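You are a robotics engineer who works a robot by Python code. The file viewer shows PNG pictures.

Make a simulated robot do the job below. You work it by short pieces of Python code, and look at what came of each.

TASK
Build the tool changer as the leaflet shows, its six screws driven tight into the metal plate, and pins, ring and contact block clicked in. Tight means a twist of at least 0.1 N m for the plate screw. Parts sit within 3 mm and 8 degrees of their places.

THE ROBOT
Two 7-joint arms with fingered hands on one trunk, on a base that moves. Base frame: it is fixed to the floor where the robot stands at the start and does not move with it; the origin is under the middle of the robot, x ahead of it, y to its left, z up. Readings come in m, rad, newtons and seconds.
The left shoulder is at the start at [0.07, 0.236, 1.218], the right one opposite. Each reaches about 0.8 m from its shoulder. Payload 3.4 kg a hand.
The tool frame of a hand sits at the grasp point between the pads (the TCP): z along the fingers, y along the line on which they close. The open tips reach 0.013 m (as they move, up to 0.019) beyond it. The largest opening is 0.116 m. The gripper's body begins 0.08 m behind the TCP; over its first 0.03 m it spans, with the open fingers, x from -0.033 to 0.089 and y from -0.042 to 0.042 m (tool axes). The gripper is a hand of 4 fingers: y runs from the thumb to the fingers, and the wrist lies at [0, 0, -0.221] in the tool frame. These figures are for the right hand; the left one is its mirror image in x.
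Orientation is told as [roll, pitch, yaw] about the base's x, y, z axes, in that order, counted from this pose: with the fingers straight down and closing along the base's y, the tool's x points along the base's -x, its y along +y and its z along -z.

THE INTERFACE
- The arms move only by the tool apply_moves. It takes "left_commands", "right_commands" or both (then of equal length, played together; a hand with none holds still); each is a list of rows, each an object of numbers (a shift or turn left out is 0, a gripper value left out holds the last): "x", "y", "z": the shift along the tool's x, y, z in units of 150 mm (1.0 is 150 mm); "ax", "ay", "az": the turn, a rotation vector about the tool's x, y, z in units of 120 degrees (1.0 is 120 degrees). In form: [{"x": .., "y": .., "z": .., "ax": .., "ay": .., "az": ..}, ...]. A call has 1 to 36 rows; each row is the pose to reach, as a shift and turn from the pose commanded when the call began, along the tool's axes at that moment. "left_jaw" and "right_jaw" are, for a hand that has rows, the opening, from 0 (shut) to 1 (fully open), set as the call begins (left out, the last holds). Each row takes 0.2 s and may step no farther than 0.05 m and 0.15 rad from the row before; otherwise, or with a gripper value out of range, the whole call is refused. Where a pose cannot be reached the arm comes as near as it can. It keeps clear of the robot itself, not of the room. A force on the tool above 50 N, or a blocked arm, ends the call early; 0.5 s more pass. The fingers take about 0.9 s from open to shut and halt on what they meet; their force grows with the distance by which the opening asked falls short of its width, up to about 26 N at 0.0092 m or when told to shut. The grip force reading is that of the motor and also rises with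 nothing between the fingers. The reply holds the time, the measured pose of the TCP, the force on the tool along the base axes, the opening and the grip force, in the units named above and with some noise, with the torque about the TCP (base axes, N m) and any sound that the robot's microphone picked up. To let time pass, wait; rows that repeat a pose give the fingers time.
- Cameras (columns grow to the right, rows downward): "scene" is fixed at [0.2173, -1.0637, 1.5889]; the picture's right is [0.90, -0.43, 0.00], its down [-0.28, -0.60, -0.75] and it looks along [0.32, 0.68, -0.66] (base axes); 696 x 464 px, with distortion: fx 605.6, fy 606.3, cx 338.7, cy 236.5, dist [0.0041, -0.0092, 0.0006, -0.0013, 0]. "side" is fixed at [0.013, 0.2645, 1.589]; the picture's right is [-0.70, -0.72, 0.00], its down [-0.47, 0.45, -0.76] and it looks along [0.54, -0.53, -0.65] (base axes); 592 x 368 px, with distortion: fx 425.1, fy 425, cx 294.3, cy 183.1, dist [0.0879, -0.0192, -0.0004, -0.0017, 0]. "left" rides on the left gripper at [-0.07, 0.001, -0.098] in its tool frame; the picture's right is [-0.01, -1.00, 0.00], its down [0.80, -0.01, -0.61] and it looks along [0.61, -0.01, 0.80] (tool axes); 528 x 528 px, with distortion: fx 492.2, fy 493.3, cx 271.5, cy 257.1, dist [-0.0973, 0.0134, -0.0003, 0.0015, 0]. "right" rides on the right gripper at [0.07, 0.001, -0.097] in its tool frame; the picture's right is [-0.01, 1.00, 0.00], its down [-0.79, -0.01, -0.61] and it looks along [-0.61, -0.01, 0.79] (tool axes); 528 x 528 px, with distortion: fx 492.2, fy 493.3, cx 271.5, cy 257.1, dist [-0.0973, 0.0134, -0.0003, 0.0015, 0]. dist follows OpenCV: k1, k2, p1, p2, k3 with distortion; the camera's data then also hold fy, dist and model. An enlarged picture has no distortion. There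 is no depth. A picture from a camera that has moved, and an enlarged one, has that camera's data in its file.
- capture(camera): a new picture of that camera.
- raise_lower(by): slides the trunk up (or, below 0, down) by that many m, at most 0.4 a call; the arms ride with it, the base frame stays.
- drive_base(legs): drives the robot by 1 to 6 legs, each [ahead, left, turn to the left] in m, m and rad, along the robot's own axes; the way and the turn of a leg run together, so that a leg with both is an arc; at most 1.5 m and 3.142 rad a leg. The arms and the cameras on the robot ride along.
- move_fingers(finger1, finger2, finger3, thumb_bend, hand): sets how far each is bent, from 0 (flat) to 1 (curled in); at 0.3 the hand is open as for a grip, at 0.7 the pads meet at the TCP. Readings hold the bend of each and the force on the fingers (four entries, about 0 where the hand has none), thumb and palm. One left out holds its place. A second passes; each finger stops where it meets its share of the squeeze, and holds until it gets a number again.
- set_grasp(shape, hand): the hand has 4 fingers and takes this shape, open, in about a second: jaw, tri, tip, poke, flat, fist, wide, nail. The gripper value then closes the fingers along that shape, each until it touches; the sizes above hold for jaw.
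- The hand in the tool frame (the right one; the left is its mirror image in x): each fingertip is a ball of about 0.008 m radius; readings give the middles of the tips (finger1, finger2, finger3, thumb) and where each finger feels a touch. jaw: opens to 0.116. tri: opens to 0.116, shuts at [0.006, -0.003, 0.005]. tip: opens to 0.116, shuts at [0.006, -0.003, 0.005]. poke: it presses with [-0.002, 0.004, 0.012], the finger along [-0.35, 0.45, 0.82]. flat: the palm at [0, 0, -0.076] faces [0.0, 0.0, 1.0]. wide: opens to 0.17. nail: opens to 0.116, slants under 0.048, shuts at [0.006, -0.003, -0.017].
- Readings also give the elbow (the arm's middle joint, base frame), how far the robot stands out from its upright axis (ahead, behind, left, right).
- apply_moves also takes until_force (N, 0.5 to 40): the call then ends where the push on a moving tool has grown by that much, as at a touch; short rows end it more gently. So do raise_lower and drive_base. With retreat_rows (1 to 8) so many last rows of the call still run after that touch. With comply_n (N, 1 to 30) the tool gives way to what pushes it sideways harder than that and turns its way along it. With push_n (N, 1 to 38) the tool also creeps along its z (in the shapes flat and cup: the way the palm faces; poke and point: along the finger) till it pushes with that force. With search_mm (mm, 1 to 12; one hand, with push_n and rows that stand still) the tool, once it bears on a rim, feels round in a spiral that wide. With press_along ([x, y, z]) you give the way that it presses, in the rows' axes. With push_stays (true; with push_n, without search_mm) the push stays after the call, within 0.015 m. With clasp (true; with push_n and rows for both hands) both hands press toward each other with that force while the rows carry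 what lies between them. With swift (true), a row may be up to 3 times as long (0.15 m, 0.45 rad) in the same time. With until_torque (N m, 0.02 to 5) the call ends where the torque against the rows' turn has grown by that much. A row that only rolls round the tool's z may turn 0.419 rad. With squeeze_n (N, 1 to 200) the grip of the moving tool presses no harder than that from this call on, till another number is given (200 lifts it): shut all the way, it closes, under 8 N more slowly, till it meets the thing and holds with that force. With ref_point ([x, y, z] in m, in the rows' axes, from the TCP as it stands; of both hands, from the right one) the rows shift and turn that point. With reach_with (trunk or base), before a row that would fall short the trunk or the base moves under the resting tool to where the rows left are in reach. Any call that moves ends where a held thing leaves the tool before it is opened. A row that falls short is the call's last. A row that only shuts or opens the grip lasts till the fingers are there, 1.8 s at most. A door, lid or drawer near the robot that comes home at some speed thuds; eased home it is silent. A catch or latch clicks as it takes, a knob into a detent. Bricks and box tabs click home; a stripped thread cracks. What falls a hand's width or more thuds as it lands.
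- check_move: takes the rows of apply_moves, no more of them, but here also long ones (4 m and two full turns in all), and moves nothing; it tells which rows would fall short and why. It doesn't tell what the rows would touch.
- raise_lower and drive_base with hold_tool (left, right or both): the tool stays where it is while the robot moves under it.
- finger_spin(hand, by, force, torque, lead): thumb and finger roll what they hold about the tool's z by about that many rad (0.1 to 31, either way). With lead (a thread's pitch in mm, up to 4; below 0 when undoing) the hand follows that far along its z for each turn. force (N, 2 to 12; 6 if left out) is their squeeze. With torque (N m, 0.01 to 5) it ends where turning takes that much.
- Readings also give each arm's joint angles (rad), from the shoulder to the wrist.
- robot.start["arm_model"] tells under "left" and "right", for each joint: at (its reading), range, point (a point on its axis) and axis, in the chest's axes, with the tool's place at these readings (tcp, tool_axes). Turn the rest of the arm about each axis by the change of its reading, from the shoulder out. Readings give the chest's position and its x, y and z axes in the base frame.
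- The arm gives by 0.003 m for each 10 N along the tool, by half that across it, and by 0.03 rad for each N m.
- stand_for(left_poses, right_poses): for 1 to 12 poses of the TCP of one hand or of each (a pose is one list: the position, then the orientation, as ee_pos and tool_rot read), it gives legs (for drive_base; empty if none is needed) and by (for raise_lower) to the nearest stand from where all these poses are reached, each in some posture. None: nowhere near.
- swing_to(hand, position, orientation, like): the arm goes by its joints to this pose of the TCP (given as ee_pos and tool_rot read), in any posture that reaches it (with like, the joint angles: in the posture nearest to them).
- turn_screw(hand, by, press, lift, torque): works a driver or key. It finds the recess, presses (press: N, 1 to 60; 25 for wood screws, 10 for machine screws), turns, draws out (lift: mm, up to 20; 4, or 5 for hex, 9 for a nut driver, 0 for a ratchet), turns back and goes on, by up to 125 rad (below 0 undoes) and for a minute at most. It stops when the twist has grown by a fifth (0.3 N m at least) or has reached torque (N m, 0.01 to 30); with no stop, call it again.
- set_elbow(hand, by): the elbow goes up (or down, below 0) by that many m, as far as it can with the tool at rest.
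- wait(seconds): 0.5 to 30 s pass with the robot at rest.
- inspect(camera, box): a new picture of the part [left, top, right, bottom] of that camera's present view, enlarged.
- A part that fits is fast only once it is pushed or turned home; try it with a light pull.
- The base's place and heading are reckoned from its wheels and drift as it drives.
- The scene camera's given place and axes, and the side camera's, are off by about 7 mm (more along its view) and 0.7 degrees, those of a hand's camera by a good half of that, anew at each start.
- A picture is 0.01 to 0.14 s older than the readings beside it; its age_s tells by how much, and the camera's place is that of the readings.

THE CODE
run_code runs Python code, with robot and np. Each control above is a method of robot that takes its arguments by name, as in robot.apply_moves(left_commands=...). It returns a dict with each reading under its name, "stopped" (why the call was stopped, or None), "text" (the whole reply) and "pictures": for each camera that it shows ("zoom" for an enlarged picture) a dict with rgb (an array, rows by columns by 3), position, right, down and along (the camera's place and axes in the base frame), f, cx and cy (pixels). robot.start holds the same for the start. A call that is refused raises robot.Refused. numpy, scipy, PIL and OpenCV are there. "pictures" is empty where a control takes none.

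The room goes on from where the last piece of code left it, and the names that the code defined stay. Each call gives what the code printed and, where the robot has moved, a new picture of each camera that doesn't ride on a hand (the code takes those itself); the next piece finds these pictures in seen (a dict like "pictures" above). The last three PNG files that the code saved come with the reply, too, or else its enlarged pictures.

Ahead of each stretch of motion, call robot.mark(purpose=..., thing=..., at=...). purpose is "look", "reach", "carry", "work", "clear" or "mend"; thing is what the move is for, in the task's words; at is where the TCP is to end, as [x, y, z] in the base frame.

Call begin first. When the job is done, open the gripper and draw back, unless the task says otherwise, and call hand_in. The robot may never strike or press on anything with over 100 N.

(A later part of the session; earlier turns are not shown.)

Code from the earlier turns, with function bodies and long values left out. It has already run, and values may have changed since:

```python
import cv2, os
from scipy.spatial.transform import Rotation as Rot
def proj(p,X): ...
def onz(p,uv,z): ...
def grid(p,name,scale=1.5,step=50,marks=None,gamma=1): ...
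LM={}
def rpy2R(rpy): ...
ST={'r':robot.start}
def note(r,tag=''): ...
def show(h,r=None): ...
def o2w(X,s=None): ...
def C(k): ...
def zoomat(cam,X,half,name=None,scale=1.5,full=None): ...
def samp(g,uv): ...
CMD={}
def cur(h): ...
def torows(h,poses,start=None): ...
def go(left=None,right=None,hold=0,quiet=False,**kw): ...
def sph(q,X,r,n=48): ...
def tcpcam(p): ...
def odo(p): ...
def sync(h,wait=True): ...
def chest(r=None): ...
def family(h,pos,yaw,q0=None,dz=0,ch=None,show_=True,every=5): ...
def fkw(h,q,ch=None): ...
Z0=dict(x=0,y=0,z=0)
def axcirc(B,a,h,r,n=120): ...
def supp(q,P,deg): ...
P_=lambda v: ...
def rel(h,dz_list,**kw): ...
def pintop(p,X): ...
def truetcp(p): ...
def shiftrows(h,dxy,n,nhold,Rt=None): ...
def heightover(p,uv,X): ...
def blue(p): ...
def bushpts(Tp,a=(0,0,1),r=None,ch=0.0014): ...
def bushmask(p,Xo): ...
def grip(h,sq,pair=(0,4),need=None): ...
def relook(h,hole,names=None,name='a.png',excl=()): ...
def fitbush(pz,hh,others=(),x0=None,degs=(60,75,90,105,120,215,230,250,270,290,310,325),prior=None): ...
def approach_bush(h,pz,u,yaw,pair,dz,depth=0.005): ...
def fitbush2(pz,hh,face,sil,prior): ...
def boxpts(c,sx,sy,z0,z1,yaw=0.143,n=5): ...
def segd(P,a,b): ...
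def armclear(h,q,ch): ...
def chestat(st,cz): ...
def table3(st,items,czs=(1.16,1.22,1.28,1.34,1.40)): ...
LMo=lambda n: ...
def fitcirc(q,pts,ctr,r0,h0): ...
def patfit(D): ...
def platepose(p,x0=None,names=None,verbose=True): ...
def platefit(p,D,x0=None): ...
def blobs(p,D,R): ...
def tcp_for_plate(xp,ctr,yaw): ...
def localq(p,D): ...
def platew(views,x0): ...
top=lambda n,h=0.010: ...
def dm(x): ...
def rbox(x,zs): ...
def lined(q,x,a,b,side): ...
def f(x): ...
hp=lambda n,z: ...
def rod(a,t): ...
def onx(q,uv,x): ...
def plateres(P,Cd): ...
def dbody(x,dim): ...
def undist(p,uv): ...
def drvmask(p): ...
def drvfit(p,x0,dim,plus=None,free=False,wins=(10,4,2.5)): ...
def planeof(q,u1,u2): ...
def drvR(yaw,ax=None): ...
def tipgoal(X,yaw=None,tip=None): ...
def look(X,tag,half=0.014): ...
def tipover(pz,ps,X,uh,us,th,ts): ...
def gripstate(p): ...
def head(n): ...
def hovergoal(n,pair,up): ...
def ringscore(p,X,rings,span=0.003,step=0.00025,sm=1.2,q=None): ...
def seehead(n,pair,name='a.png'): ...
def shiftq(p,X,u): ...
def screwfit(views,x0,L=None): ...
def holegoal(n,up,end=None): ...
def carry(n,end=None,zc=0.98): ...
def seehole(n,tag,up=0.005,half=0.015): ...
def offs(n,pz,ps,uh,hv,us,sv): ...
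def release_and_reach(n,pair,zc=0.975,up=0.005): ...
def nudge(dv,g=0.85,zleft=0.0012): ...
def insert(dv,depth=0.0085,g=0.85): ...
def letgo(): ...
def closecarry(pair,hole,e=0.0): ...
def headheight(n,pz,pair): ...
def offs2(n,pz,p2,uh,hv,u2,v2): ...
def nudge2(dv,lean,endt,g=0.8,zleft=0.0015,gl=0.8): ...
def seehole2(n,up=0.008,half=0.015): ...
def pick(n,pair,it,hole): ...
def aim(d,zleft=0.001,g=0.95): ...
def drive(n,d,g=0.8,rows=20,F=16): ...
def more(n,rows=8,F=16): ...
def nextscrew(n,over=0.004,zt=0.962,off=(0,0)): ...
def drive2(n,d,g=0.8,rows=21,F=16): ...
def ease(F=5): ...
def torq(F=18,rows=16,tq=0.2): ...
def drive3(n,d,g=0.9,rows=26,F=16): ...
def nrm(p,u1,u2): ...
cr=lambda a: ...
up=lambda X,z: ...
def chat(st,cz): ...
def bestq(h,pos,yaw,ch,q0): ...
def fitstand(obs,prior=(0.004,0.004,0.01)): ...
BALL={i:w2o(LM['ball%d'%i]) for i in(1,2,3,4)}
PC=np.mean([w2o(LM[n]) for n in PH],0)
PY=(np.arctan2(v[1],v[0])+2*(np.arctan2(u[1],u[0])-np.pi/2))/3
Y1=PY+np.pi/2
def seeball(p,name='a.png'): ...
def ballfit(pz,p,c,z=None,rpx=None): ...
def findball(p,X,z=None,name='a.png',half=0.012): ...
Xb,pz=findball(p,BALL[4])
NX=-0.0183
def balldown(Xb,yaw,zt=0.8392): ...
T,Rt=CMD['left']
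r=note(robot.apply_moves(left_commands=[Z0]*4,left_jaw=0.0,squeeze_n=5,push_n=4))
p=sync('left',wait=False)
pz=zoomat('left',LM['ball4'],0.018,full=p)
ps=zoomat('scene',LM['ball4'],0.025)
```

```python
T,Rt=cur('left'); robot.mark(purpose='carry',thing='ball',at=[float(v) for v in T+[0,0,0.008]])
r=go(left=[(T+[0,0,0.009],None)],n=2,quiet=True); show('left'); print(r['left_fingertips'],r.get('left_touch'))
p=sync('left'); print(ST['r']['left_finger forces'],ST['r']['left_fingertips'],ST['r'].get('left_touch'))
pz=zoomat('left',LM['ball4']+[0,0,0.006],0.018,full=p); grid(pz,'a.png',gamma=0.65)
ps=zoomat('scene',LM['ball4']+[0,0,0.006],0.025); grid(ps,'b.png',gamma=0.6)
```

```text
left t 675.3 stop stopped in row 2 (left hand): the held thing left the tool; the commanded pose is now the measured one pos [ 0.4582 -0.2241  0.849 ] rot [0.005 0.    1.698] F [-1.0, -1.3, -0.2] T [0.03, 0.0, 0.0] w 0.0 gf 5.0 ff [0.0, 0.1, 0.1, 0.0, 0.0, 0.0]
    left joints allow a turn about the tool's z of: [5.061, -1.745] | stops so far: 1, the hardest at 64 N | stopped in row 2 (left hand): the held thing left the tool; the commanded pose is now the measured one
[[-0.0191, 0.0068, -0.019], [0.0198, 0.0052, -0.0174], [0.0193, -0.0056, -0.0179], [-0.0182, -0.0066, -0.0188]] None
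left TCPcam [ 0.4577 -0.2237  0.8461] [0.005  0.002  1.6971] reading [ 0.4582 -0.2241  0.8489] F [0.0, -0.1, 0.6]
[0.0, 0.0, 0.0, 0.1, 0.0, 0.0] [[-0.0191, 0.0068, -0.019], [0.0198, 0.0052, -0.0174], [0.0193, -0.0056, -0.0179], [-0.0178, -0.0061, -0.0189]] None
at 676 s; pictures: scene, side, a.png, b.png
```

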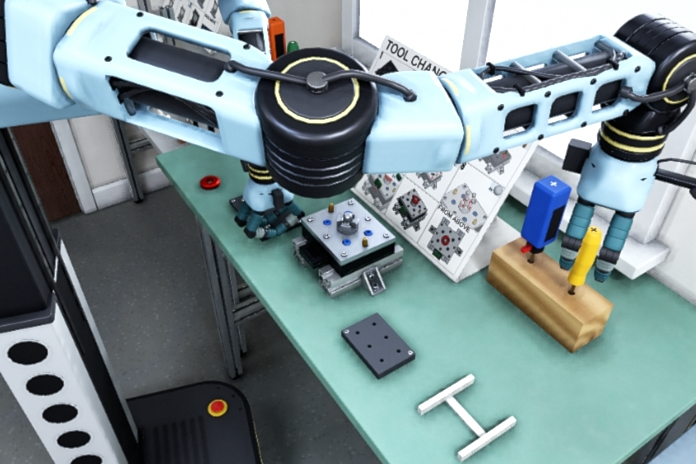

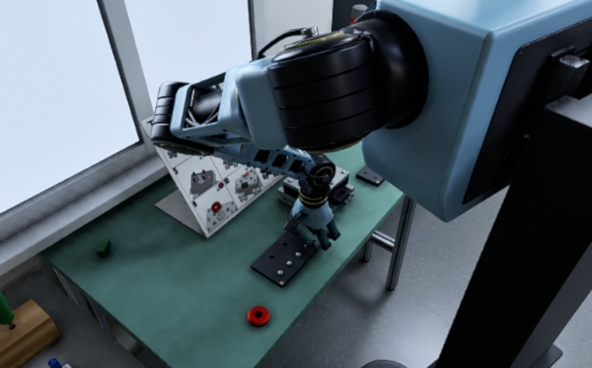

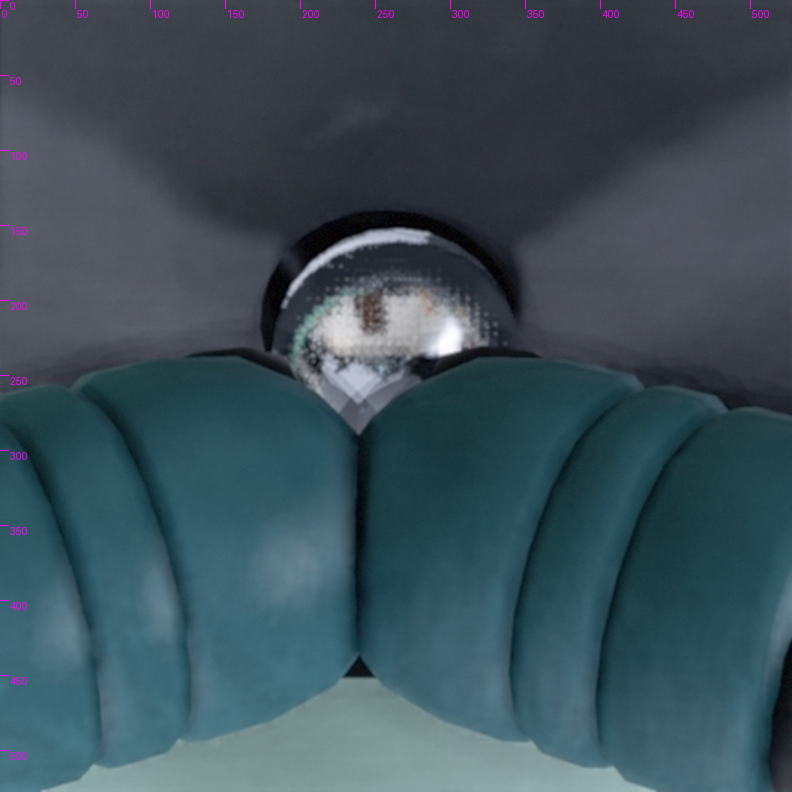

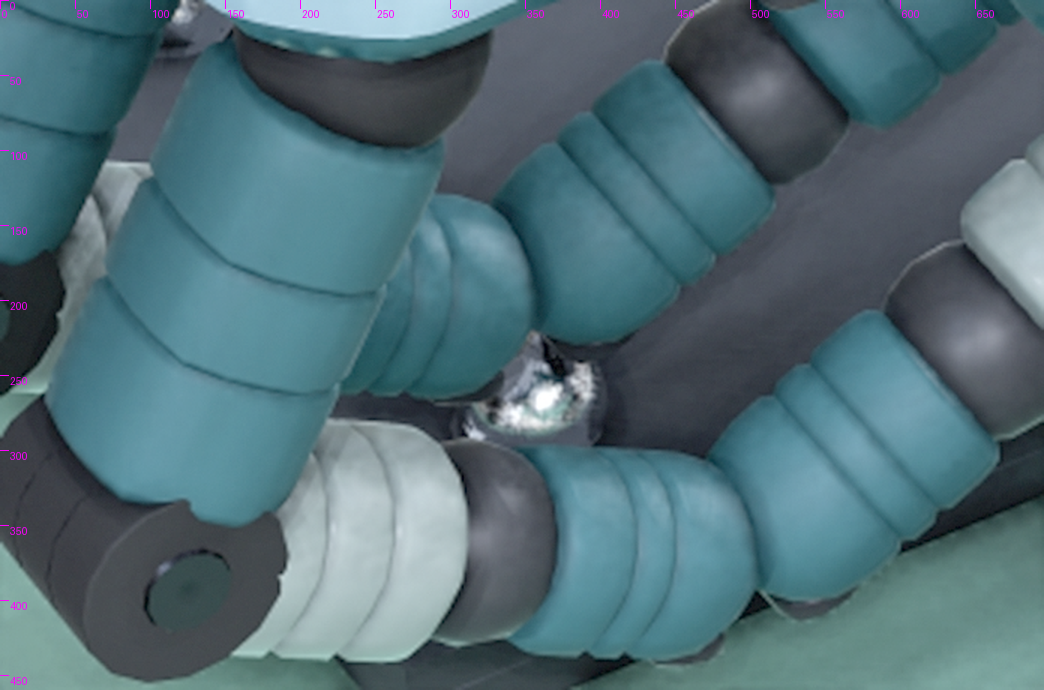

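```python
T,Rt=CMD['left']; robot.mark(purpose='mend',thing='ball',at=[float(v) for v in T-[0,0,0.008]])
r=note(robot.apply_moves(left_commands=[Z0],left_jaw=0.18)); show('left')
G=np.r_[BALL[4][:2]+[-0.0004,0.0010],0.8385]-Rt@np.array([NX,0,0])
r=go(left=[(np.r_[G[:2],0.843],[0,0,Y1]),(G,[0,0,Y1])],n=3,until_force=3,quiet=True); show('left')
r=note(robot.apply_moves(left_commands=[Z0]*3,push_n=5)); CMD['left']=None; show('left'); print(r['left_fingertips'],r.get('left_touch'))
p=sync('left',wait=False); Xb2,pz=findball(p,Xb,half=0.018)
```

```text
left t 676.9 stop None pos [ 0.4582 -0.2241  0.849 ] rot [0.005 0.    1.698] F [0.2, 0.0, 0.1] T [-0.01, -0.03, 0.0] w 0.0206 gf 0.1 ff [0.1, 0.0, 0.1, 0.0, 0.1, 0.0]
    left joints allow a turn about the tool's z of: [5.061, -1.745] | stops so far: 1, the hardest at 64 N
left t 678.4 stop stopped in row 3 (left hand): the force on the tool changed by as much as was asked; the commanded pose now lies on the row's line, as far along as the tool got pos [ 0.4586 -0.2187  0.8411] rot [ 0.005 -0.002  1.698] F [-1.1, 0.3, 1.4] T [0.03, 0.0, -0.02] w 0.0209 gf 0.1 ff [0.4, 0.1, 0.0, 0.1, 0.9, 0.0]
    left joints allow a turn about the tool's z of: [5.061, -1.745] | stops so far: 1, the hardest at 64 N | stopped in row 3 (left hand): the force on the tool changed by as much as was asked; the commanded pose now lies on the row's line, as far along as the tool got
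left t 679.1 stop None pos [ 0.4582 -0.2187  0.8411] rot [ 0.003 -0.002  1.698] F [0.7, 0.6, 4.7] T [0.08, -0.05, 0.0] w 0.021 gf 0.0 ff [0.5, 0.0, 0.1, 0.0, 4.0, 0.0]
    left joints allow a turn about the tool's z of: [5.061, -1.745] | stops so far: 1, the hardest at 64 N
[[-0.0195, 0.0178, -0.0179], [0.0194, 0.0177, -0.0175], [0.0185, -0.0183, -0.0166], [-0.0182, -0.0175, -0.0179]] [[-0.0169, 0.0161, -0.0079], None, None, [-0.0142, -0.0164, -0.0091]]
left TCPcam [ 0.4583 -0.2192  0.8397] [ 0.0043 -0.002   1.6989] reading [ 0.4582 -0.2187  0.8411] F [0.7, 0.6, 4.7]
ball [ 0.4564 -0.2035  0.8506] in tool [-15.7  -0.1 -10.9]
at 679 s; pictures: scene, side, a.png
```

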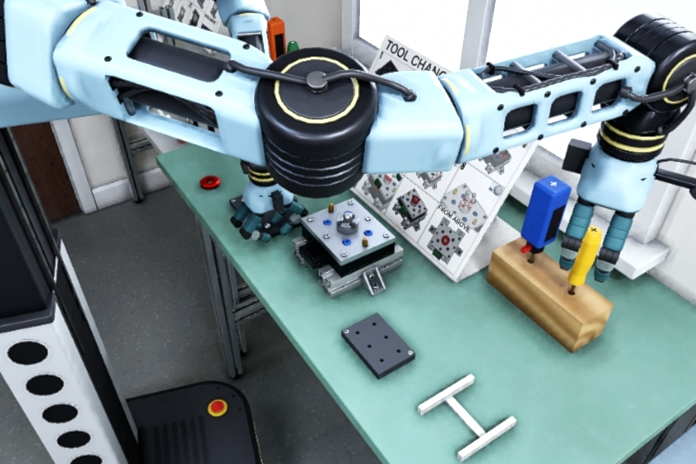

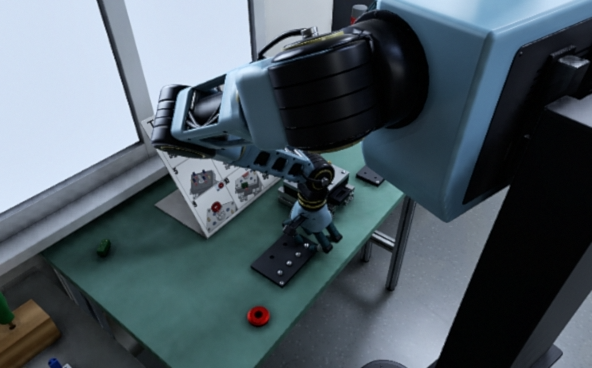

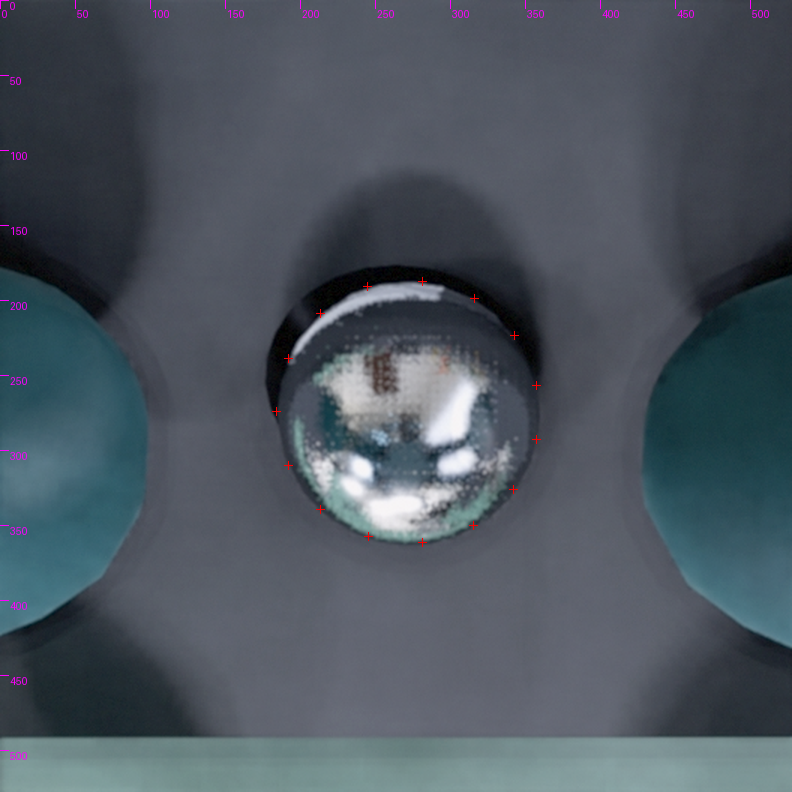

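```python
r=note(robot.apply_moves(left_commands=[dict(Z0,x=0.0010/0.15),dict(Z0,x=0.0018/0.15),dict(Z0,x=0.0018/0.15)],push_n=5)); CMD['left']=None; show('left')
p=sync('left',wait=False); Xb2,pz=findball(p,Xb,half=0.018)
```

```text
left t 680.0 stop None pos [ 0.4587 -0.2213  0.8411] rot [ 0.004 -0.003  1.699] F [0.2, 1.3, 6.2] T [0.07, -0.09, 0.02] w 0.0205 gf 0.0 ff [0.0, 0.0, 0.0, 0.0, 5.8, 0.0]
    left joints allow a turn about the tool's z of: [5.061, -1.745] | stops so far: 1, the hardest at 64 N
left TCPcam [ 0.4593 -0.2199  0.8396] [ 0.0027 -0.0016  1.6992] reading [ 0.4587 -0.2213  0.8411] F [0.2, 1.3, 6.2]
ball [ 0.4569 -0.2031  0.8506] in tool [-17.    0.2 -10.9]
at 680 s; pictures: scene, side, a.png
```

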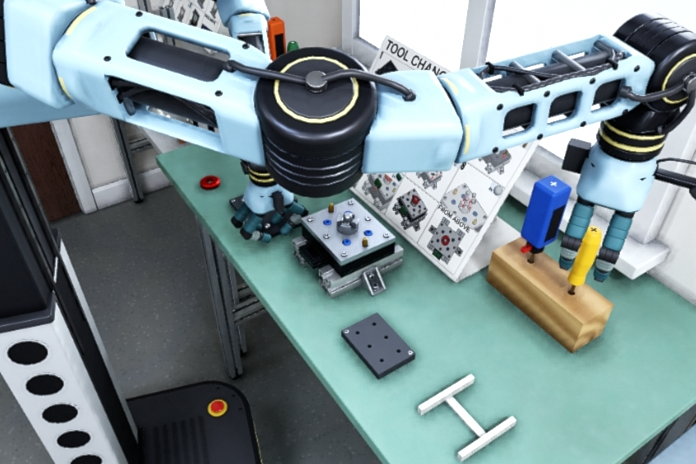

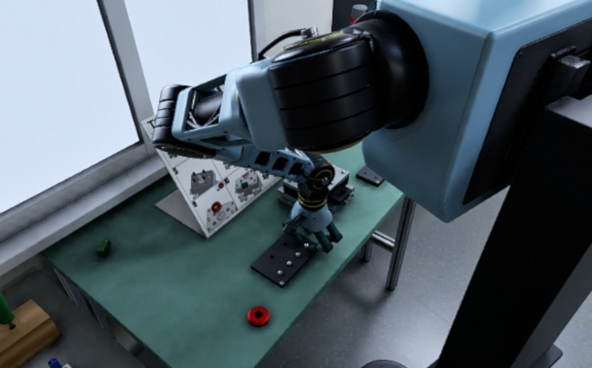

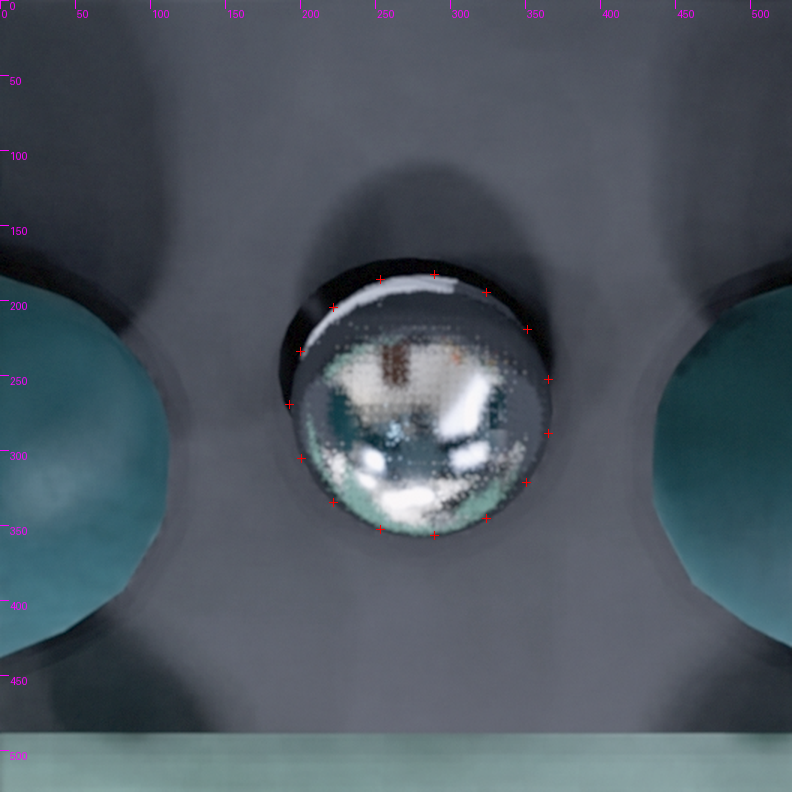

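```python
r=note(robot.apply_moves(left_commands=[Z0]*3,left_jaw=0.0,squeeze_n=6,push_n=6)); show('left'); print(r['left_fingertips'],r.get('left_touch'))
r=note(robot.apply_moves(left_commands=[Z0]*3,left_jaw=0.0,squeeze_n=13,push_n=6)); CMD['left']=None; show('left'); print(r['left_fingertips'],r.get('left_touch'))
p=sync('left',wait=False); pz=zoomat('left',LM['ball4'],0.018,full=p); grid(pz,'a.png',gamma=0.65)
ps=zoomat('scene',LM['ball4'],0.02); grid(ps,'b.png',gamma=0.6)
```

```text
left t 681.2 stop None pos [ 0.4588 -0.2221  0.8403] rot [ 0.005 -0.002  1.699] F [1.0, 2.3, 4.5] T [0.05, 0.01, -0.02] w 0.002 gf 4.3 ff [4.8, 0.1, 0.0, 0.0, 6.4, 0.0]
    left joints allow a turn about the tool's z of: [5.061, -1.745] | stops so far: 1, the hardest at 64 N
[[-0.0192, 0.0107, -0.0184], [0.0191, 0.007, -0.0193], [0.0194, -0.0067, -0.0186], [-0.0185, -0.0092, -0.0171]] [[-0.018, 0.0059, -0.0134], None, None, [-0.0192, -0.0051, -0.013]]
left t 682.0 stop None pos [ 0.4587 -0.2219  0.8401] rot [ 0.005 -0.002  1.699] F [0.1, -0.3, 6.8] T [0.13, 0.07, 0.04] w 0.0021 gf 5.0 ff [5.7, 0.0, 0.0, 0.0, 8.0, 0.0]
    left joints allow a turn about the tool's z of: [5.061, -1.745] | stops so far: 1, the hardest at 64 N
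[[-0.0192, 0.0107, -0.0184], [0.0191, 0.007, -0.0193], [0.0189, -0.0059, -0.0183], [-0.0185, -0.0092, -0.0171]] [[-0.0179, 0.006, -0.0135], None, None, [-0.0188, -0.0049, -0.0125]]
left TCPcam [ 0.4577 -0.2218  0.8389] [ 0.0045 -0.0037  1.698 ] reading [ 0.4587 -0.2219  0.8401] F [0.1, -0.3, 6.8]
at 682 s; pictures: scene, side, a.png, b.png
```

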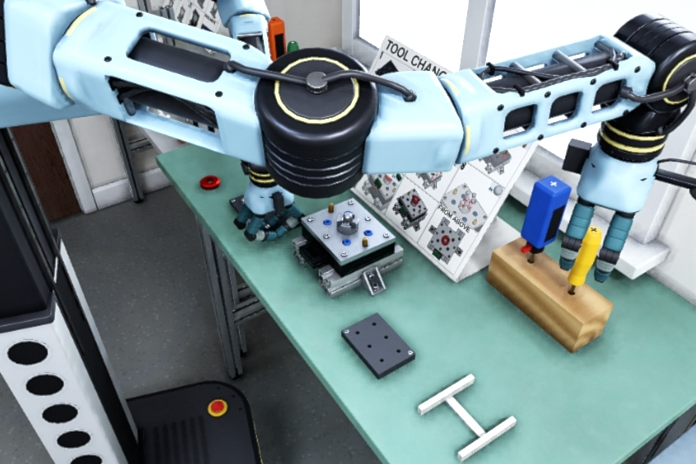

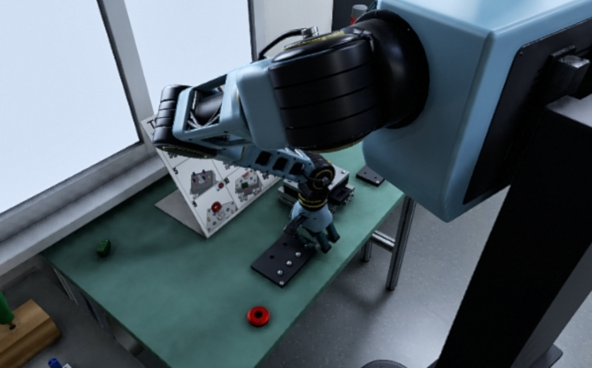

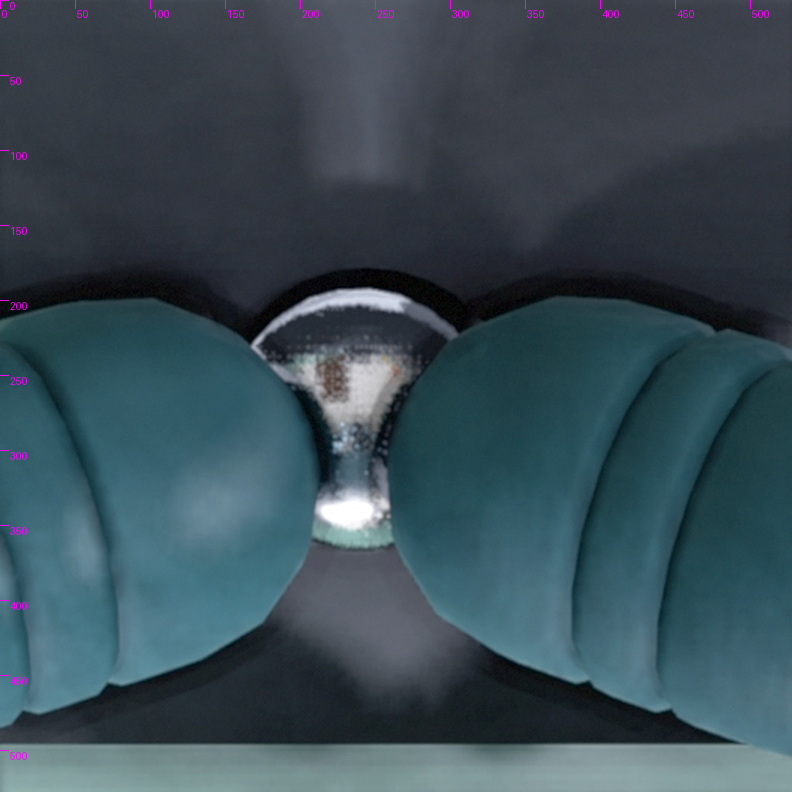

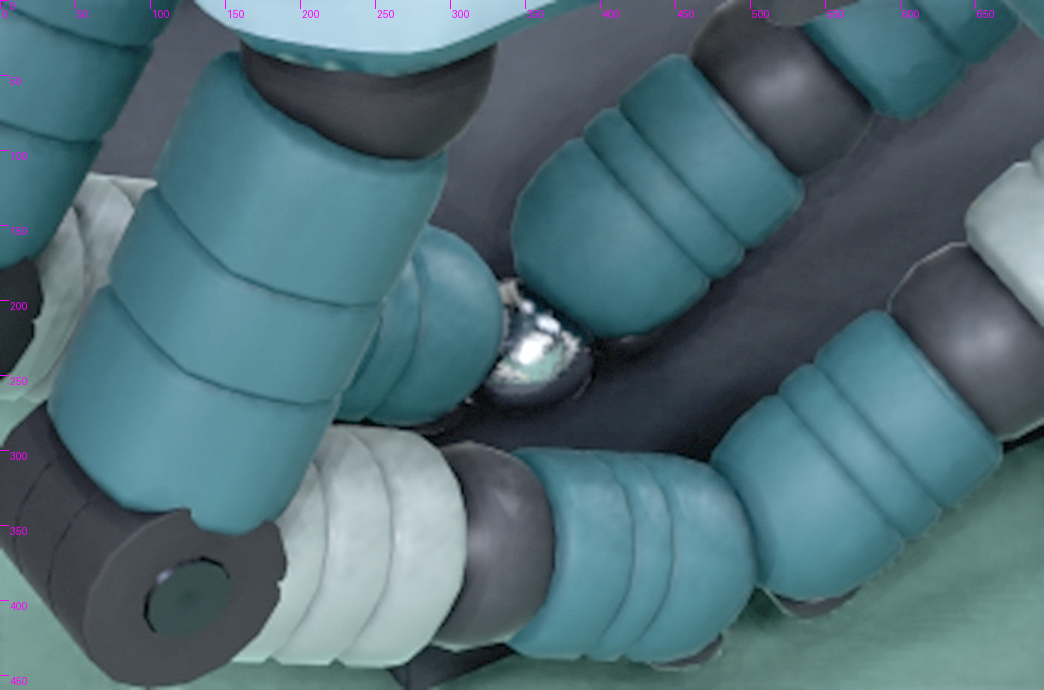

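```python
r=note(robot.wait(seconds=0.6)); show('left'); print(r['left_fingertips'],r.get('left_touch')); print(r['text'][:1500])
```

```text
left t 682.6 stop None pos [ 0.4587 -0.2218  0.8401] rot [ 0.005 -0.002  1.699] F [-0.4, -0.6, 6.4] T [0.12, 0.02, -0.04] w 0.0021 gf 5.2 ff [5.7, 0.0, 0.0, 0.0, 8.0, 0.0]
    stops so far: 1, the hardest at 64 N
[[-0.0192, 0.0107, -0.0184], [0.0191, 0.007, -0.0193], [0.0189, -0.0059, -0.0183], [-0.0185, -0.0092, -0.0171]] [[-0.0187, 0.0062, -0.0145], None, None, [-0.019, -0.0053, -0.0123]]
t: 682.6
left_ee_pos: [0.4587, -0.2218, 0.8401]
left_tool_rot: [0.005, -0.002, 1.699]
left_force: [-0.4, -0.6, 6.4]
left_mean force: [1.07, -0.53, 6.16]
left_wrist_torque: [0.12, 0.02, -0.04]
left_gripper_width: 0.0021
left_finger_force: 5.2
left_shape: nail
left_bend: [0.74, 0.76, 0.76, 0.51]
left_finger forces: [5.7, 0.0, 0.0, 0.0, 8.0, 0.0]
left_fingertips: [[-0.0192, 0.0107, -0.0184], [0.0191, 0.007, -0.0193], [0.0189, -0.0059, -0.0183], [-0.0185, -0.0092, -0.0171]]
left_touch: [[-0.0187, 0.0062, -0.0145], -, -, [-0.019, -0.0053, -0.0123]]
left_joint angles: [1.112, 0.288, -2.178, 1.6, -2.154, 0.923, 1.943]
left_elbow: [0.4893, 0.0106, 1.2569]
right_ee_pos: [0.6722, -0.7262, 1.1421]
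right_tool_rot: [-0.028, 0.008, 2.176]
right_force: [-0.7, -0.3, 0.4]
right_mean force: [-0.15, -0.06, -0.11]
right_wrist_torque: [-0.03, -0.02, -0.01]
right_gripper_width: 0.048
right_finger_force: 0.0
right_shape: jaw
right_bend: [0.54, 0.54, 0.54, 0.53]
right_finger forces: [0.1, 0.1, 0.1, 0.1, 0.0, 0.1]
right_fingertips: [[0.0194, 0.0322, 0.0036], [-0.019, 0.0315, 0.0037], [-0.019, -0.0312, 0.0054], [0.0194, -0.032, 0.0048]]
right_joint angles: [1.299, 0.717, -1.059, 0.84, 1.208, -1.644, 2.428]
right_elbow: [0.3651, -0.666, 1.3471]
trunk travel left (down, up): [-0.898, 0.042]
robot x, y, heading: [0.1428, -0.2259, -0.169]
stands out: [0.672, 0.263, 0.362, 0.485]
chest position: [0.1482, -0.2306, 1.3915]
chest axes: [[0.9869, -0.1614, -0.0027], [0.1614, 0.9869, 0.0013], [0.0025, -0.0017, 1
at 683 s; pictures: scene, side
```

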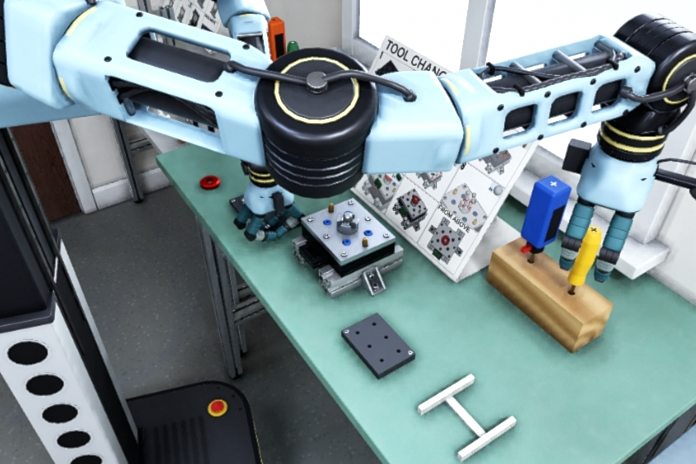

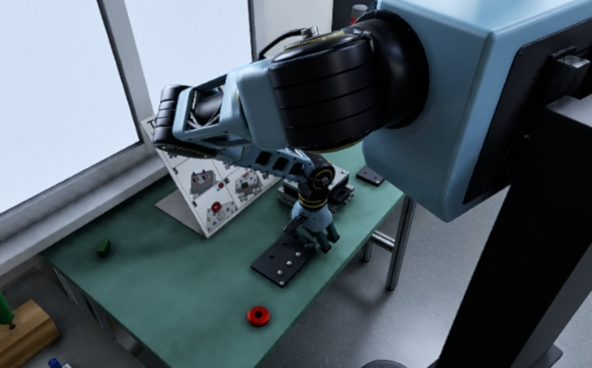

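```python
r=note(robot.apply_moves(left_commands=[dict(Z0,z=-k*0.0011/0.15) for k in(1,2,3,4)])); CMD['left']=None; show('left'); print(r['left_fingertips'],r.get('left_touch'))
p=sync('left',wait=False); pz=zoomat('left',LM['ball4'],0.018,full=p); grid(pz,'a.png',gamma=0.65)
ps=zoomat('scene',LM['ball4'],0.02); grid(ps,'b.png',gamma=0.6)
```

```text
left t 684.0 stop None pos [ 0.458  -0.2208  0.8424] rot [0.005 0.    1.699] F [1.2, -0.1, 1.7] T [0.02, 0.01, -0.02] w 0.0016 gf 8.1 ff [4.3, 0.0, 0.0, 0.0, 5.5, 0.0]
    left joints allow a turn about the tool's z of: [5.061, -1.745] | stops so far: 1, the hardest at 64 N
[[-0.0193, 0.009, -0.0177], [0.0187, 0.0052, -0.0193], [0.0189, -0.0059, -0.0183], [-0.0187, -0.0083, -0.0177]] [[-0.0168, 0.0046, -0.0098], None, None, [-0.017, -0.0043, -0.0101]]
left TCPcam [ 0.4581 -0.2203  0.8426] [0.0047 0.0012 1.6973] reading [ 0.458  -0.2208  0.8424] F [1.2, -0.1, 1.7]
at 684 s; pictures: scene, side, a.png, b.png
```

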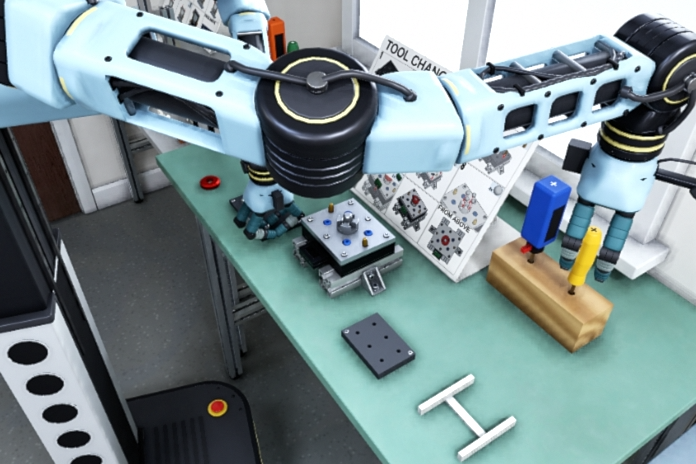

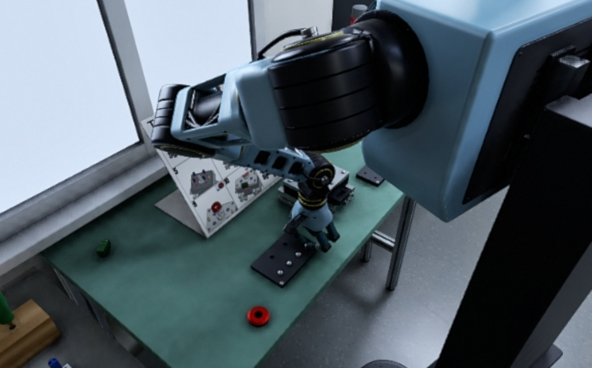

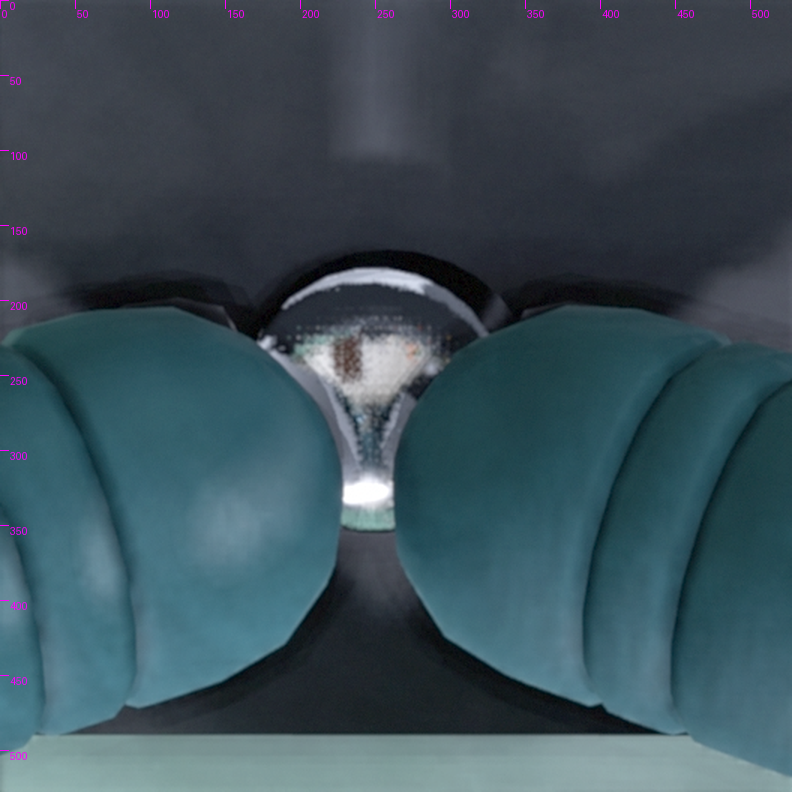

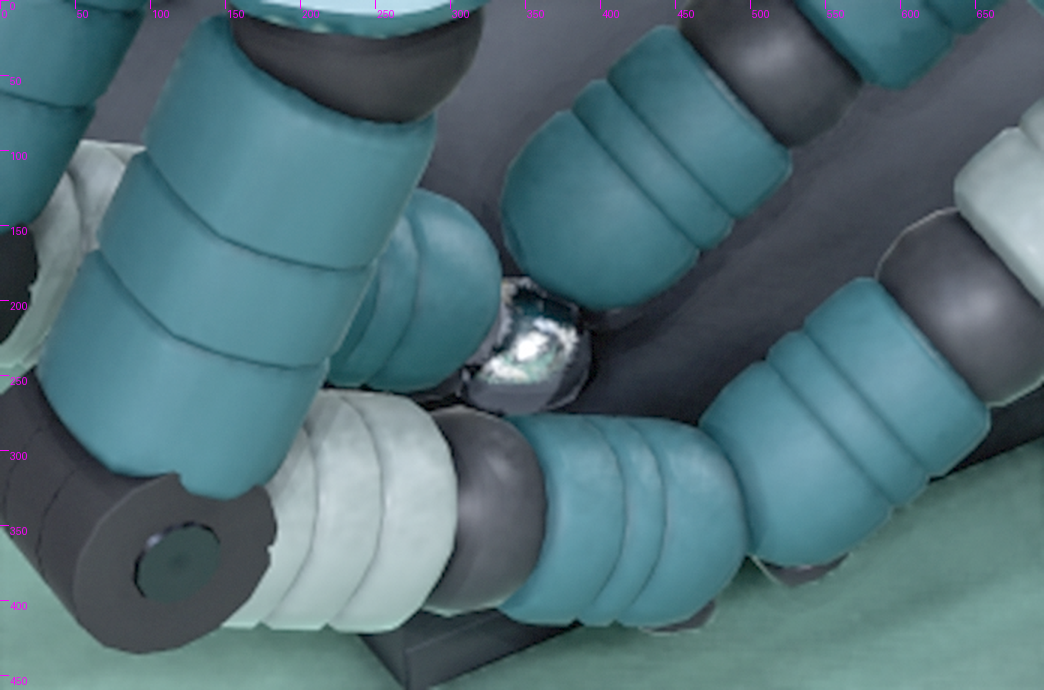

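```python
def tiltR(psi,phi): return rpy2R([0,0,psi])@Rot.from_rotvec([0,-phi,0]).as_matrix()
FP=np.array([0.0188,0,0.005]); PH_=np.radians(68)
def fargoal(X,psi,phi=PH_): Rm=tiltR(psi,phi); return np.array(X)-Rm@FP,Rm
ch=chest(); q0=np.array(ST['r']['left_joint angles'])
ex,ey=np.array([np.cos(PY),np.sin(PY),0]),np.array([-np.sin(PY),np.cos(PY),0])
POCK={'F':PC-0.0143*ex,'B':PC+0.0143*ex,'L':PC+0.0143*ey,'R':PC-0.0143*ey}
def bq(pos,Rm,dz=0):
    best=None
    for qi in(q0,np.array([0.5,0.8,-1.2,1.6,-0.8,0.5,0.0]),np.array([0.9,0.5,-1.8,1.6,-1.0,-0.5,-0.5])):
        out=[o for o in family('left',pos,Rm,q0=qi,ch=ch,dz=dz,show_=False) if o[0][1]<1.57]
        if out:
            o=max(out,key=lambda o:o[2])
            if best is None or o[2]>best[2]: best=o
    return None if best is None else (np.round(best[0],2),np.round(best[1],2),round(best[2],2),best[3])
for psi in(-1.44,-1.1,-0.7,0.13):
    for i in(1,4): print('ball',i,psi,bq(*fargoal(BALL[i]+[0,0,0.005],psi)))
for k,psi in(('L',-1.44),('R',-1.44),('F',0.13),('B',0.13)):
    for ph in(68,45,25): print(k,psi,ph,bq(*fargoal(POCK[k]+[0,0,0.028],psi,np.radians(ph))))
```

```text
ball 1 -1.44 (array([ 0.23,  1.02, -1.44,  1.43,  0.1 ,  0.71,  1.89]), array([0.33, 0.2 , 1.23]), np.float64(1.08), 4)
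ball 4 -1.44 (array([ 0.3 ,  0.84, -1.45,  1.46,  0.07,  0.49,  1.94]), array([0.34, 0.17, 1.2 ]), np.float64(1.05), 4)
ball 1 -1.1 (array([ 0.38,  1.03, -1.82,  1.56, -2.13, -0.74, -1.92]), array([0.34, 0.2 , 1.23]), np.float64(0.73), 5)
ball 4 -1.1 (array([ 0.3 ,  0.84, -1.63,  1.58, -1.98, -0.54, -2.13]), array([0.34, 0.17, 1.2 ]), np.float64(0.87), 7)
ball 1 -0.7 (array([-0.36,  0.87, -1.  ,  1.64, -2.02, -0.65, -2.21]), array([0.23, 0.19, 1.2 ]), np.float64(0.79), 1)
ball 4 -0.7 (array([-0.48,  0.49, -0.72,  1.61, -2.22, -0.36, -2.33]), array([0.18, 0.12, 1.16]), np.float64(0.64), 5)
ball 1 0.13 (array([-0.03,  0.54, -1.51,  1.55, -1.12, -1.56, -2.55]), array([0.27, 0.11, 1.14]), np.float64(0.45), 6)
ball 4 0.13 (array([ 0.1 ,  0.24, -1.59,  1.34, -1.  , -1.62, -2.61]), array([0.29, 0.03, 1.12]), np.float64(0.39), 7)
L -1.44 68 (array([ 0.81,  0.64, -1.72,  1.53,  0.26,  0.22,  2.14]), array([0.44, 0.11, 1.23]), np.float64(0.85), 3)
L -1.44 45 (array([ 0.93,  0.58, -1.67,  1.67,  1.04, -0.42,  1.46]), array([0.47, 0.09, 1.24]), np.float64(0.85), 4)
L -1.44 25 (array([ 0.96,  0.39, -1.58,  1.59,  1.  , -0.91,  1.55]), array([0.48, 0.04, 1.24]), np.float64(0.79), 2)
R -1.44 68 (array([ 0.83,  0.55, -1.72,  1.47,  0.28,  0.19,  2.15]), array([0.45, 0.08, 1.22]), np.float64(0.85), 3)
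R -1.44 45 (array([ 0.87,  0.49, -1.58,  1.59,  1.03, -0.48,  1.43]), array([0.46, 0.06, 1.23]), np.float64(0.89), 2)
R -1.44 25 (array([ 0.96,  0.29, -1.56,  1.48,  1.01, -0.93,  1.54]), array([0.48, 0.01, 1.24]), np.float64(0.69), 2)
F 0.13 68 (array([ 0.59, -0.13, -1.8 ,  1.2 , -0.46, -1.75, -2.71]), array([ 0.38, -0.09,  1.17]), np.float64(0.26), 6)
F 0.13 45 (array([ 0.93, -0.05, -1.88,  1.44,  0.23, -1.64, -2.65]), array([ 0.46, -0.08,  1.22]), np.float64(0.35), 2)
F 0.13 25 (array([ 1.13,  0.01, -1.87,  1.46, -2.42,  1.4 ,  0.41]), array([ 0.49, -0.07,  1.27]), np.float64(0.41), 2)
B 0.13 68 (array([ 0.63, -0.11, -1.78,  1.18, -0.42, -1.69, -2.71]), array([ 0.4 , -0.09,  1.17]), np.float64(0.29), 7)
B 0.13 45 (array([ 1.02, -0.05, -1.93,  1.4 ,  0.33, -1.56, -2.63]), array([ 0.47, -0.08,  1.24]), np.float64(0.35), 2)
B 0.13 25 (array([ 1.14,  0.03, -1.84,  1.39, -2.41,  1.36,  0.33]), array([ 0.49, -0.07,  1.27]), np.float64(0.43), 2)
at 684 s; pictures: none, as the robot has not moved
```

```python
PH_=np.radians(75)
def bq2(pos,Rm,qi,dz=0,all_=False):
    out=[o for o in family('left',pos,Rm,q0=np.array(qi),ch=ch,dz=dz,show_=False) if o[0][1]<1.57 and o[0][5]*qi[5]>0]
    if not out: return None
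    if all_:
        for o in out[::4]:
            if o[2]>0.1: print('    ',np.round(o[0],2),np.round(o[1],2),round(o[2],2),o[3])
    o=max(out,key=lambda o:min(o[2],abs(o[0][5])))
    return (np.round(o[0],2),np.round(o[1],2),round(o[2],2),o[3])
qa=[0.3,0.8,-1.5,1.55,1.2,0.9,0.9]
for psi in(-1.0,-0.65,-0.3):
    for i in(1,4): print('ball',i,psi,bq2(*fargoal(BALL[i]+[0,0,0.005],psi,PH_),qa))
    print('hi  ',psi,bq2(*fargoal(BALL[3]+[0.02,0,0.11],psi,PH_),qa))
    for k in 'LB': print(k,psi,bq2(*fargoal(POCK[k]+[0,0,0.033],psi,PH_),qa))
print(bq2(*fargoal(BALL[1]+[0,0,0.05],-0.65,PH_),qa,all_=True))
```

```text
ball 1 -1.0 (array([ 0.2 ,  0.95, -1.66,  1.44,  0.97,  0.91,  1.24]), array([0.32, 0.19, 1.21]), np.float64(0.9), 3)
ball 4 -1.0 (array([ 0.33,  0.76, -1.76,  1.47,  1.23,  0.8 ,  1.01]), array([0.34, 0.15, 1.18]), np.float64(0.8), 3)
hi   -1.0 (array([ 0.62,  1.1 , -1.97,  1.96,  1.42,  0.75,  0.85]), array([0.37, 0.21, 1.26]), np.float64(0.55), 4)
L -1.0 (array([ 0.78,  0.59, -1.9 ,  1.66,  1.91,  0.65,  0.62]), array([0.44, 0.09, 1.21]), np.float64(0.67), 3)
B -1.0 (array([ 0.84,  0.53, -1.94,  1.6 ,  1.94,  0.65,  0.67]), array([0.45, 0.08, 1.22]), np.float64(0.63), 3)
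ball 1 -0.65 (array([-0.06,  0.86, -1.44,  1.51,  1.28,  0.99,  0.94]), array([0.28, 0.18, 1.19]), np.float64(1.0), 4)
ball 4 -0.65 (array([ 0.11,  0.65, -1.6 ,  1.48,  1.52,  0.99,  0.72]), array([0.3 , 0.13, 1.16]), np.float64(0.97), 3)
hi   -0.65 (array([ 0.56,  0.94, -2.04,  2.01,  1.81,  1.16,  0.54]), array([0.37, 0.18, 1.23]), np.float64(0.51), 4)
L -0.65 (array([ 0.34,  0.48, -1.48,  1.66,  2.03,  0.82,  0.21]), array([0.36, 0.08, 1.15]), np.float64(0.83), 5)
B -0.65 (array([ 0.37,  0.43, -1.46,  1.6 ,  2.06,  0.79,  0.2 ]), array([0.36, 0.07, 1.15]), np.float64(0.8), 5)
ball 1 -0.3 (array([-0.28,  0.67, -1.2 ,  1.51,  1.43,  1.12,  0.75]), array([0.22, 0.15, 1.17]), np.float64(0.87), 1)
ball 4 -0.3 (array([-0.13,  0.44, -1.32,  1.4 ,  1.56,  1.14,  0.58]), array([0.24, 0.09, 1.13]), np.float64(0.84), 2)
hi   -0.3 (array([ 0.29,  0.76, -1.8 ,  1.96,  1.95,  1.45,  0.38]), array([0.34, 0.15, 1.18]), np.float64(0.55), 4)
L -0.3 (array([ 0.35,  0.26, -1.55,  1.53,  2.13,  1.25,  0.21]), array([0.35, 0.02, 1.14]), np.float64(0.66), 2)
B -0.3 (array([ 0.42,  0.22, -1.58,  1.47,  2.19,  1.25,  0.23]), array([0.37, 0.01, 1.14]), np.float64(0.62), 2)
     [-0.86 -0.19  0.24  1.75 -1.2   0.85  2.43] [ 0.06 -0.02  1.19] 0.21 2
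     [-0.89 -0.04  0.12  1.75 -1.    0.72  2.34] [0.06 0.02 1.2 ] 0.26 1
     [-0.9   0.1   0.02  1.75 -0.78  0.62  2.22] [0.07 0.05 1.2 ] 0.25 1
     [-0.89  0.22 -0.07  1.75 -0.56  0.56  2.06] [0.07 0.08 1.2 ] 0.26 1
     [-0.88  0.32 -0.15  1.75 -0.32  0.51  1.89] [0.09 0.1  1.2 ] 0.27 1
     [-0.86  0.42 -0.23  1.75 -0.09  0.5   1.72] [0.1  0.13 1.21] 0.29 1
     [-0.83  0.51 -0.31  1.75  0.15  0.5   1.54] [0.11 0.14 1.21] 0.32 1
     [-0.79  0.6  -0.41  1.75  0.38  0.52  1.37] [0.13 0.16 1.21] 0.36 1
     [-0.74  0.69 -0.52  1.75  0.61  0.57  1.21] [0.15 0.18 1.21] 0.42 1
     [-0.65  0.78 -0.66  1.75  0.82  0.63  1.07] [0.18 0.19 1.21] 0.5 1
     [-0.54  0.87 -0.83  1.75  1.    0.72  0.97] [0.2  0.2  1.22] 0.62 1
     [-0.39  0.94 -1.03  1.75  1.15  0.81  0.9 ] [0.23 0.21 1.22] 0.76 1
     [-0.22  0.98 -1.25  1.75  1.27  0.9   0.85] [0.26 0.21 1.22] 0.77 4
     [-0.04  1.   -1.47  1.75  1.37  0.99  0.82] [0.28 0.21 1.22] 0.77 4
     [ 0.14  1.   -1.7   1.75  1.46  1.08  0.81] [0.31 0.2  1.22] 0.77 4
     [ 0.32  0.97 -1.93  1.75  1.55  1.17  0.8 ] [0.33 0.19 1.22] 0.64 3
     [ 0.49  0.92 -2.15  1.75  1.65  1.27  0.8 ] [0.36 0.18 1.22] 0.41 3
     [ 0.65  0.84 -2.37  1.75  1.75  1.39  0.82] [0.39 0.17 1.22] 0.2 3
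(array([ 0.19,  0.99, -1.76,  1.75,  1.48,  1.1 ,  0.8 ]), array([0.31, 0.2 , 1.22]), np.float64(0.77), 4)
at 684 s; pictures: none, as the robot has not moved
```

```python
T,Rt=cur('left'); U=np.array([0.475,-0.18,0.985])
robot.mark(purpose='mend',thing='ball',at=[float(v) for v in U])
r=note(robot.apply_moves(left_commands=[Z0],left_jaw=0.2)); show('left')
r=go(left=[(T+[0,0,0.03],None),(U,None)],v=0.03)
pz=zoomat('scene',LM['ball3'],0.06); grid(pz,'a.png',gamma=0.7)
qs=np.array(r['left_joint angles']); ch=chest()
PSI=-0.65; Gh,Rh=fargoal(BALL[1]+[-0.0,0,0.09],PSI,PH_); o=bq2(Gh,Rh,qa); print(o); qe=np.array(o[0])
for s in np.linspace(0,1,11):
    T_,R_,P_w=fkw('left',qs+(qe-qs)*s,ch); print(round(s,1),'tcp',np.round(T_,3),'z',np.round(R_[:,2],2),'cam',np.round(T_+R_@[-0.08,0,-0.098],3),'wrist',np.round(P_w[5],3))
```

```text
left t 685.3 stop None pos [ 0.4577 -0.2207  0.8419] rot [0.004 0.    1.699] F [0.2, -1.1, 0.6] T [-0.02, 0.0, 0.02] w 0.0227 gf 0.0 ff [0.1, 0.1, 0.0, 0.0, 0.1, 0.0]
    left joints allow a turn about the tool's z of: [5.061, -1.745] | stops so far: 1, the hardest at 64 N
left t 687.5 stop None pos [ 0.4752 -0.1833  0.9862] rot [-0.002 -0.002  1.7  ] F [-0.6, 0.1, 0.2] T [0.0, 0.01, 0.03] w 0.0228 gf 0.0 ff [0.0, 0.0, 0.0, 0.1, 0.0, 0.0]
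    left joints allow a turn about the tool's z of: [5.061, -1.222] | stops so far: 1, the hardest at 64 N
    err mm [ 0.2 -3.3  1.2] mrad [ 4.  -6.2  2.7] q [1.457, 0.592, -2.103, 2.112, -1.997, 1.127, 1.936] elb [0.5051, 0.0856, 1.3483] chest z 1.391
(array([ 0.38,  1.08, -1.97,  1.94,  1.58,  1.16,  0.72]), array([0.34, 0.21, 1.25]), np.float64(0.58), 4)
0.0 tcp [ 0.472 -0.181  0.986] z [ 0. -0. -1.] cam [ 0.462 -0.102  1.084] wrist [ 0.471 -0.181  1.208]
0.1 tcp [ 0.377 -0.157  0.979] z [-0.4   0.05 -0.92] cam [ 0.401 -0.084  1.08 ] wrist [ 0.465 -0.167  1.182]
0.2 tcp [ 0.294 -0.151  1.006] z [-0.73  0.   -0.68] cam [ 0.347 -0.076  1.092] wrist [ 0.456 -0.152  1.156]
0.3 tcp [ 0.237 -0.164  1.055] z [-0.93 -0.13 -0.34] cam [ 0.308 -0.079  1.116] wrist [ 0.443 -0.135  1.131]
0.4 tcp [ 0.218 -0.189  1.111] z [-0.95 -0.33  0.02] cam [ 0.288 -0.088  1.143] wrist [ 0.427 -0.117  1.107]
0.5 tcp [ 0.236 -0.217  1.156] z [-0.78 -0.54  0.32] cam [ 0.285 -0.101  1.166] wrist [ 0.408 -0.097  1.085]
0.6 tcp [ 0.283 -0.238  1.175] z [-0.46 -0.73  0.5 ] cam [ 0.3   -0.113  1.178] wrist [ 0.386 -0.076  1.065]
0.7 tcp [ 0.344 -0.243  1.161] z [-0.07 -0.86  0.51] cam [ 0.324 -0.119  1.174] wrist [ 0.36  -0.054  1.048]
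0.8 tcp [ 0.402 -0.224  1.114] z [ 0.31 -0.88  0.36] cam [ 0.352 -0.115  1.152] wrist [ 0.332 -0.03   1.034]
0.9 tcp [ 0.438 -0.179  1.042] z [ 0.61 -0.78  0.08] cam [ 0.374 -0.097  1.114] wrist [ 0.303 -0.005  1.024]
1.0 tcp [ 0.442 -0.109  0.961] z [ 0.77 -0.58 -0.26] cam [ 0.383 -0.064  1.063] wrist [0.271 0.02  1.018]
at 688 s; pictures: scene, side, a.png
```

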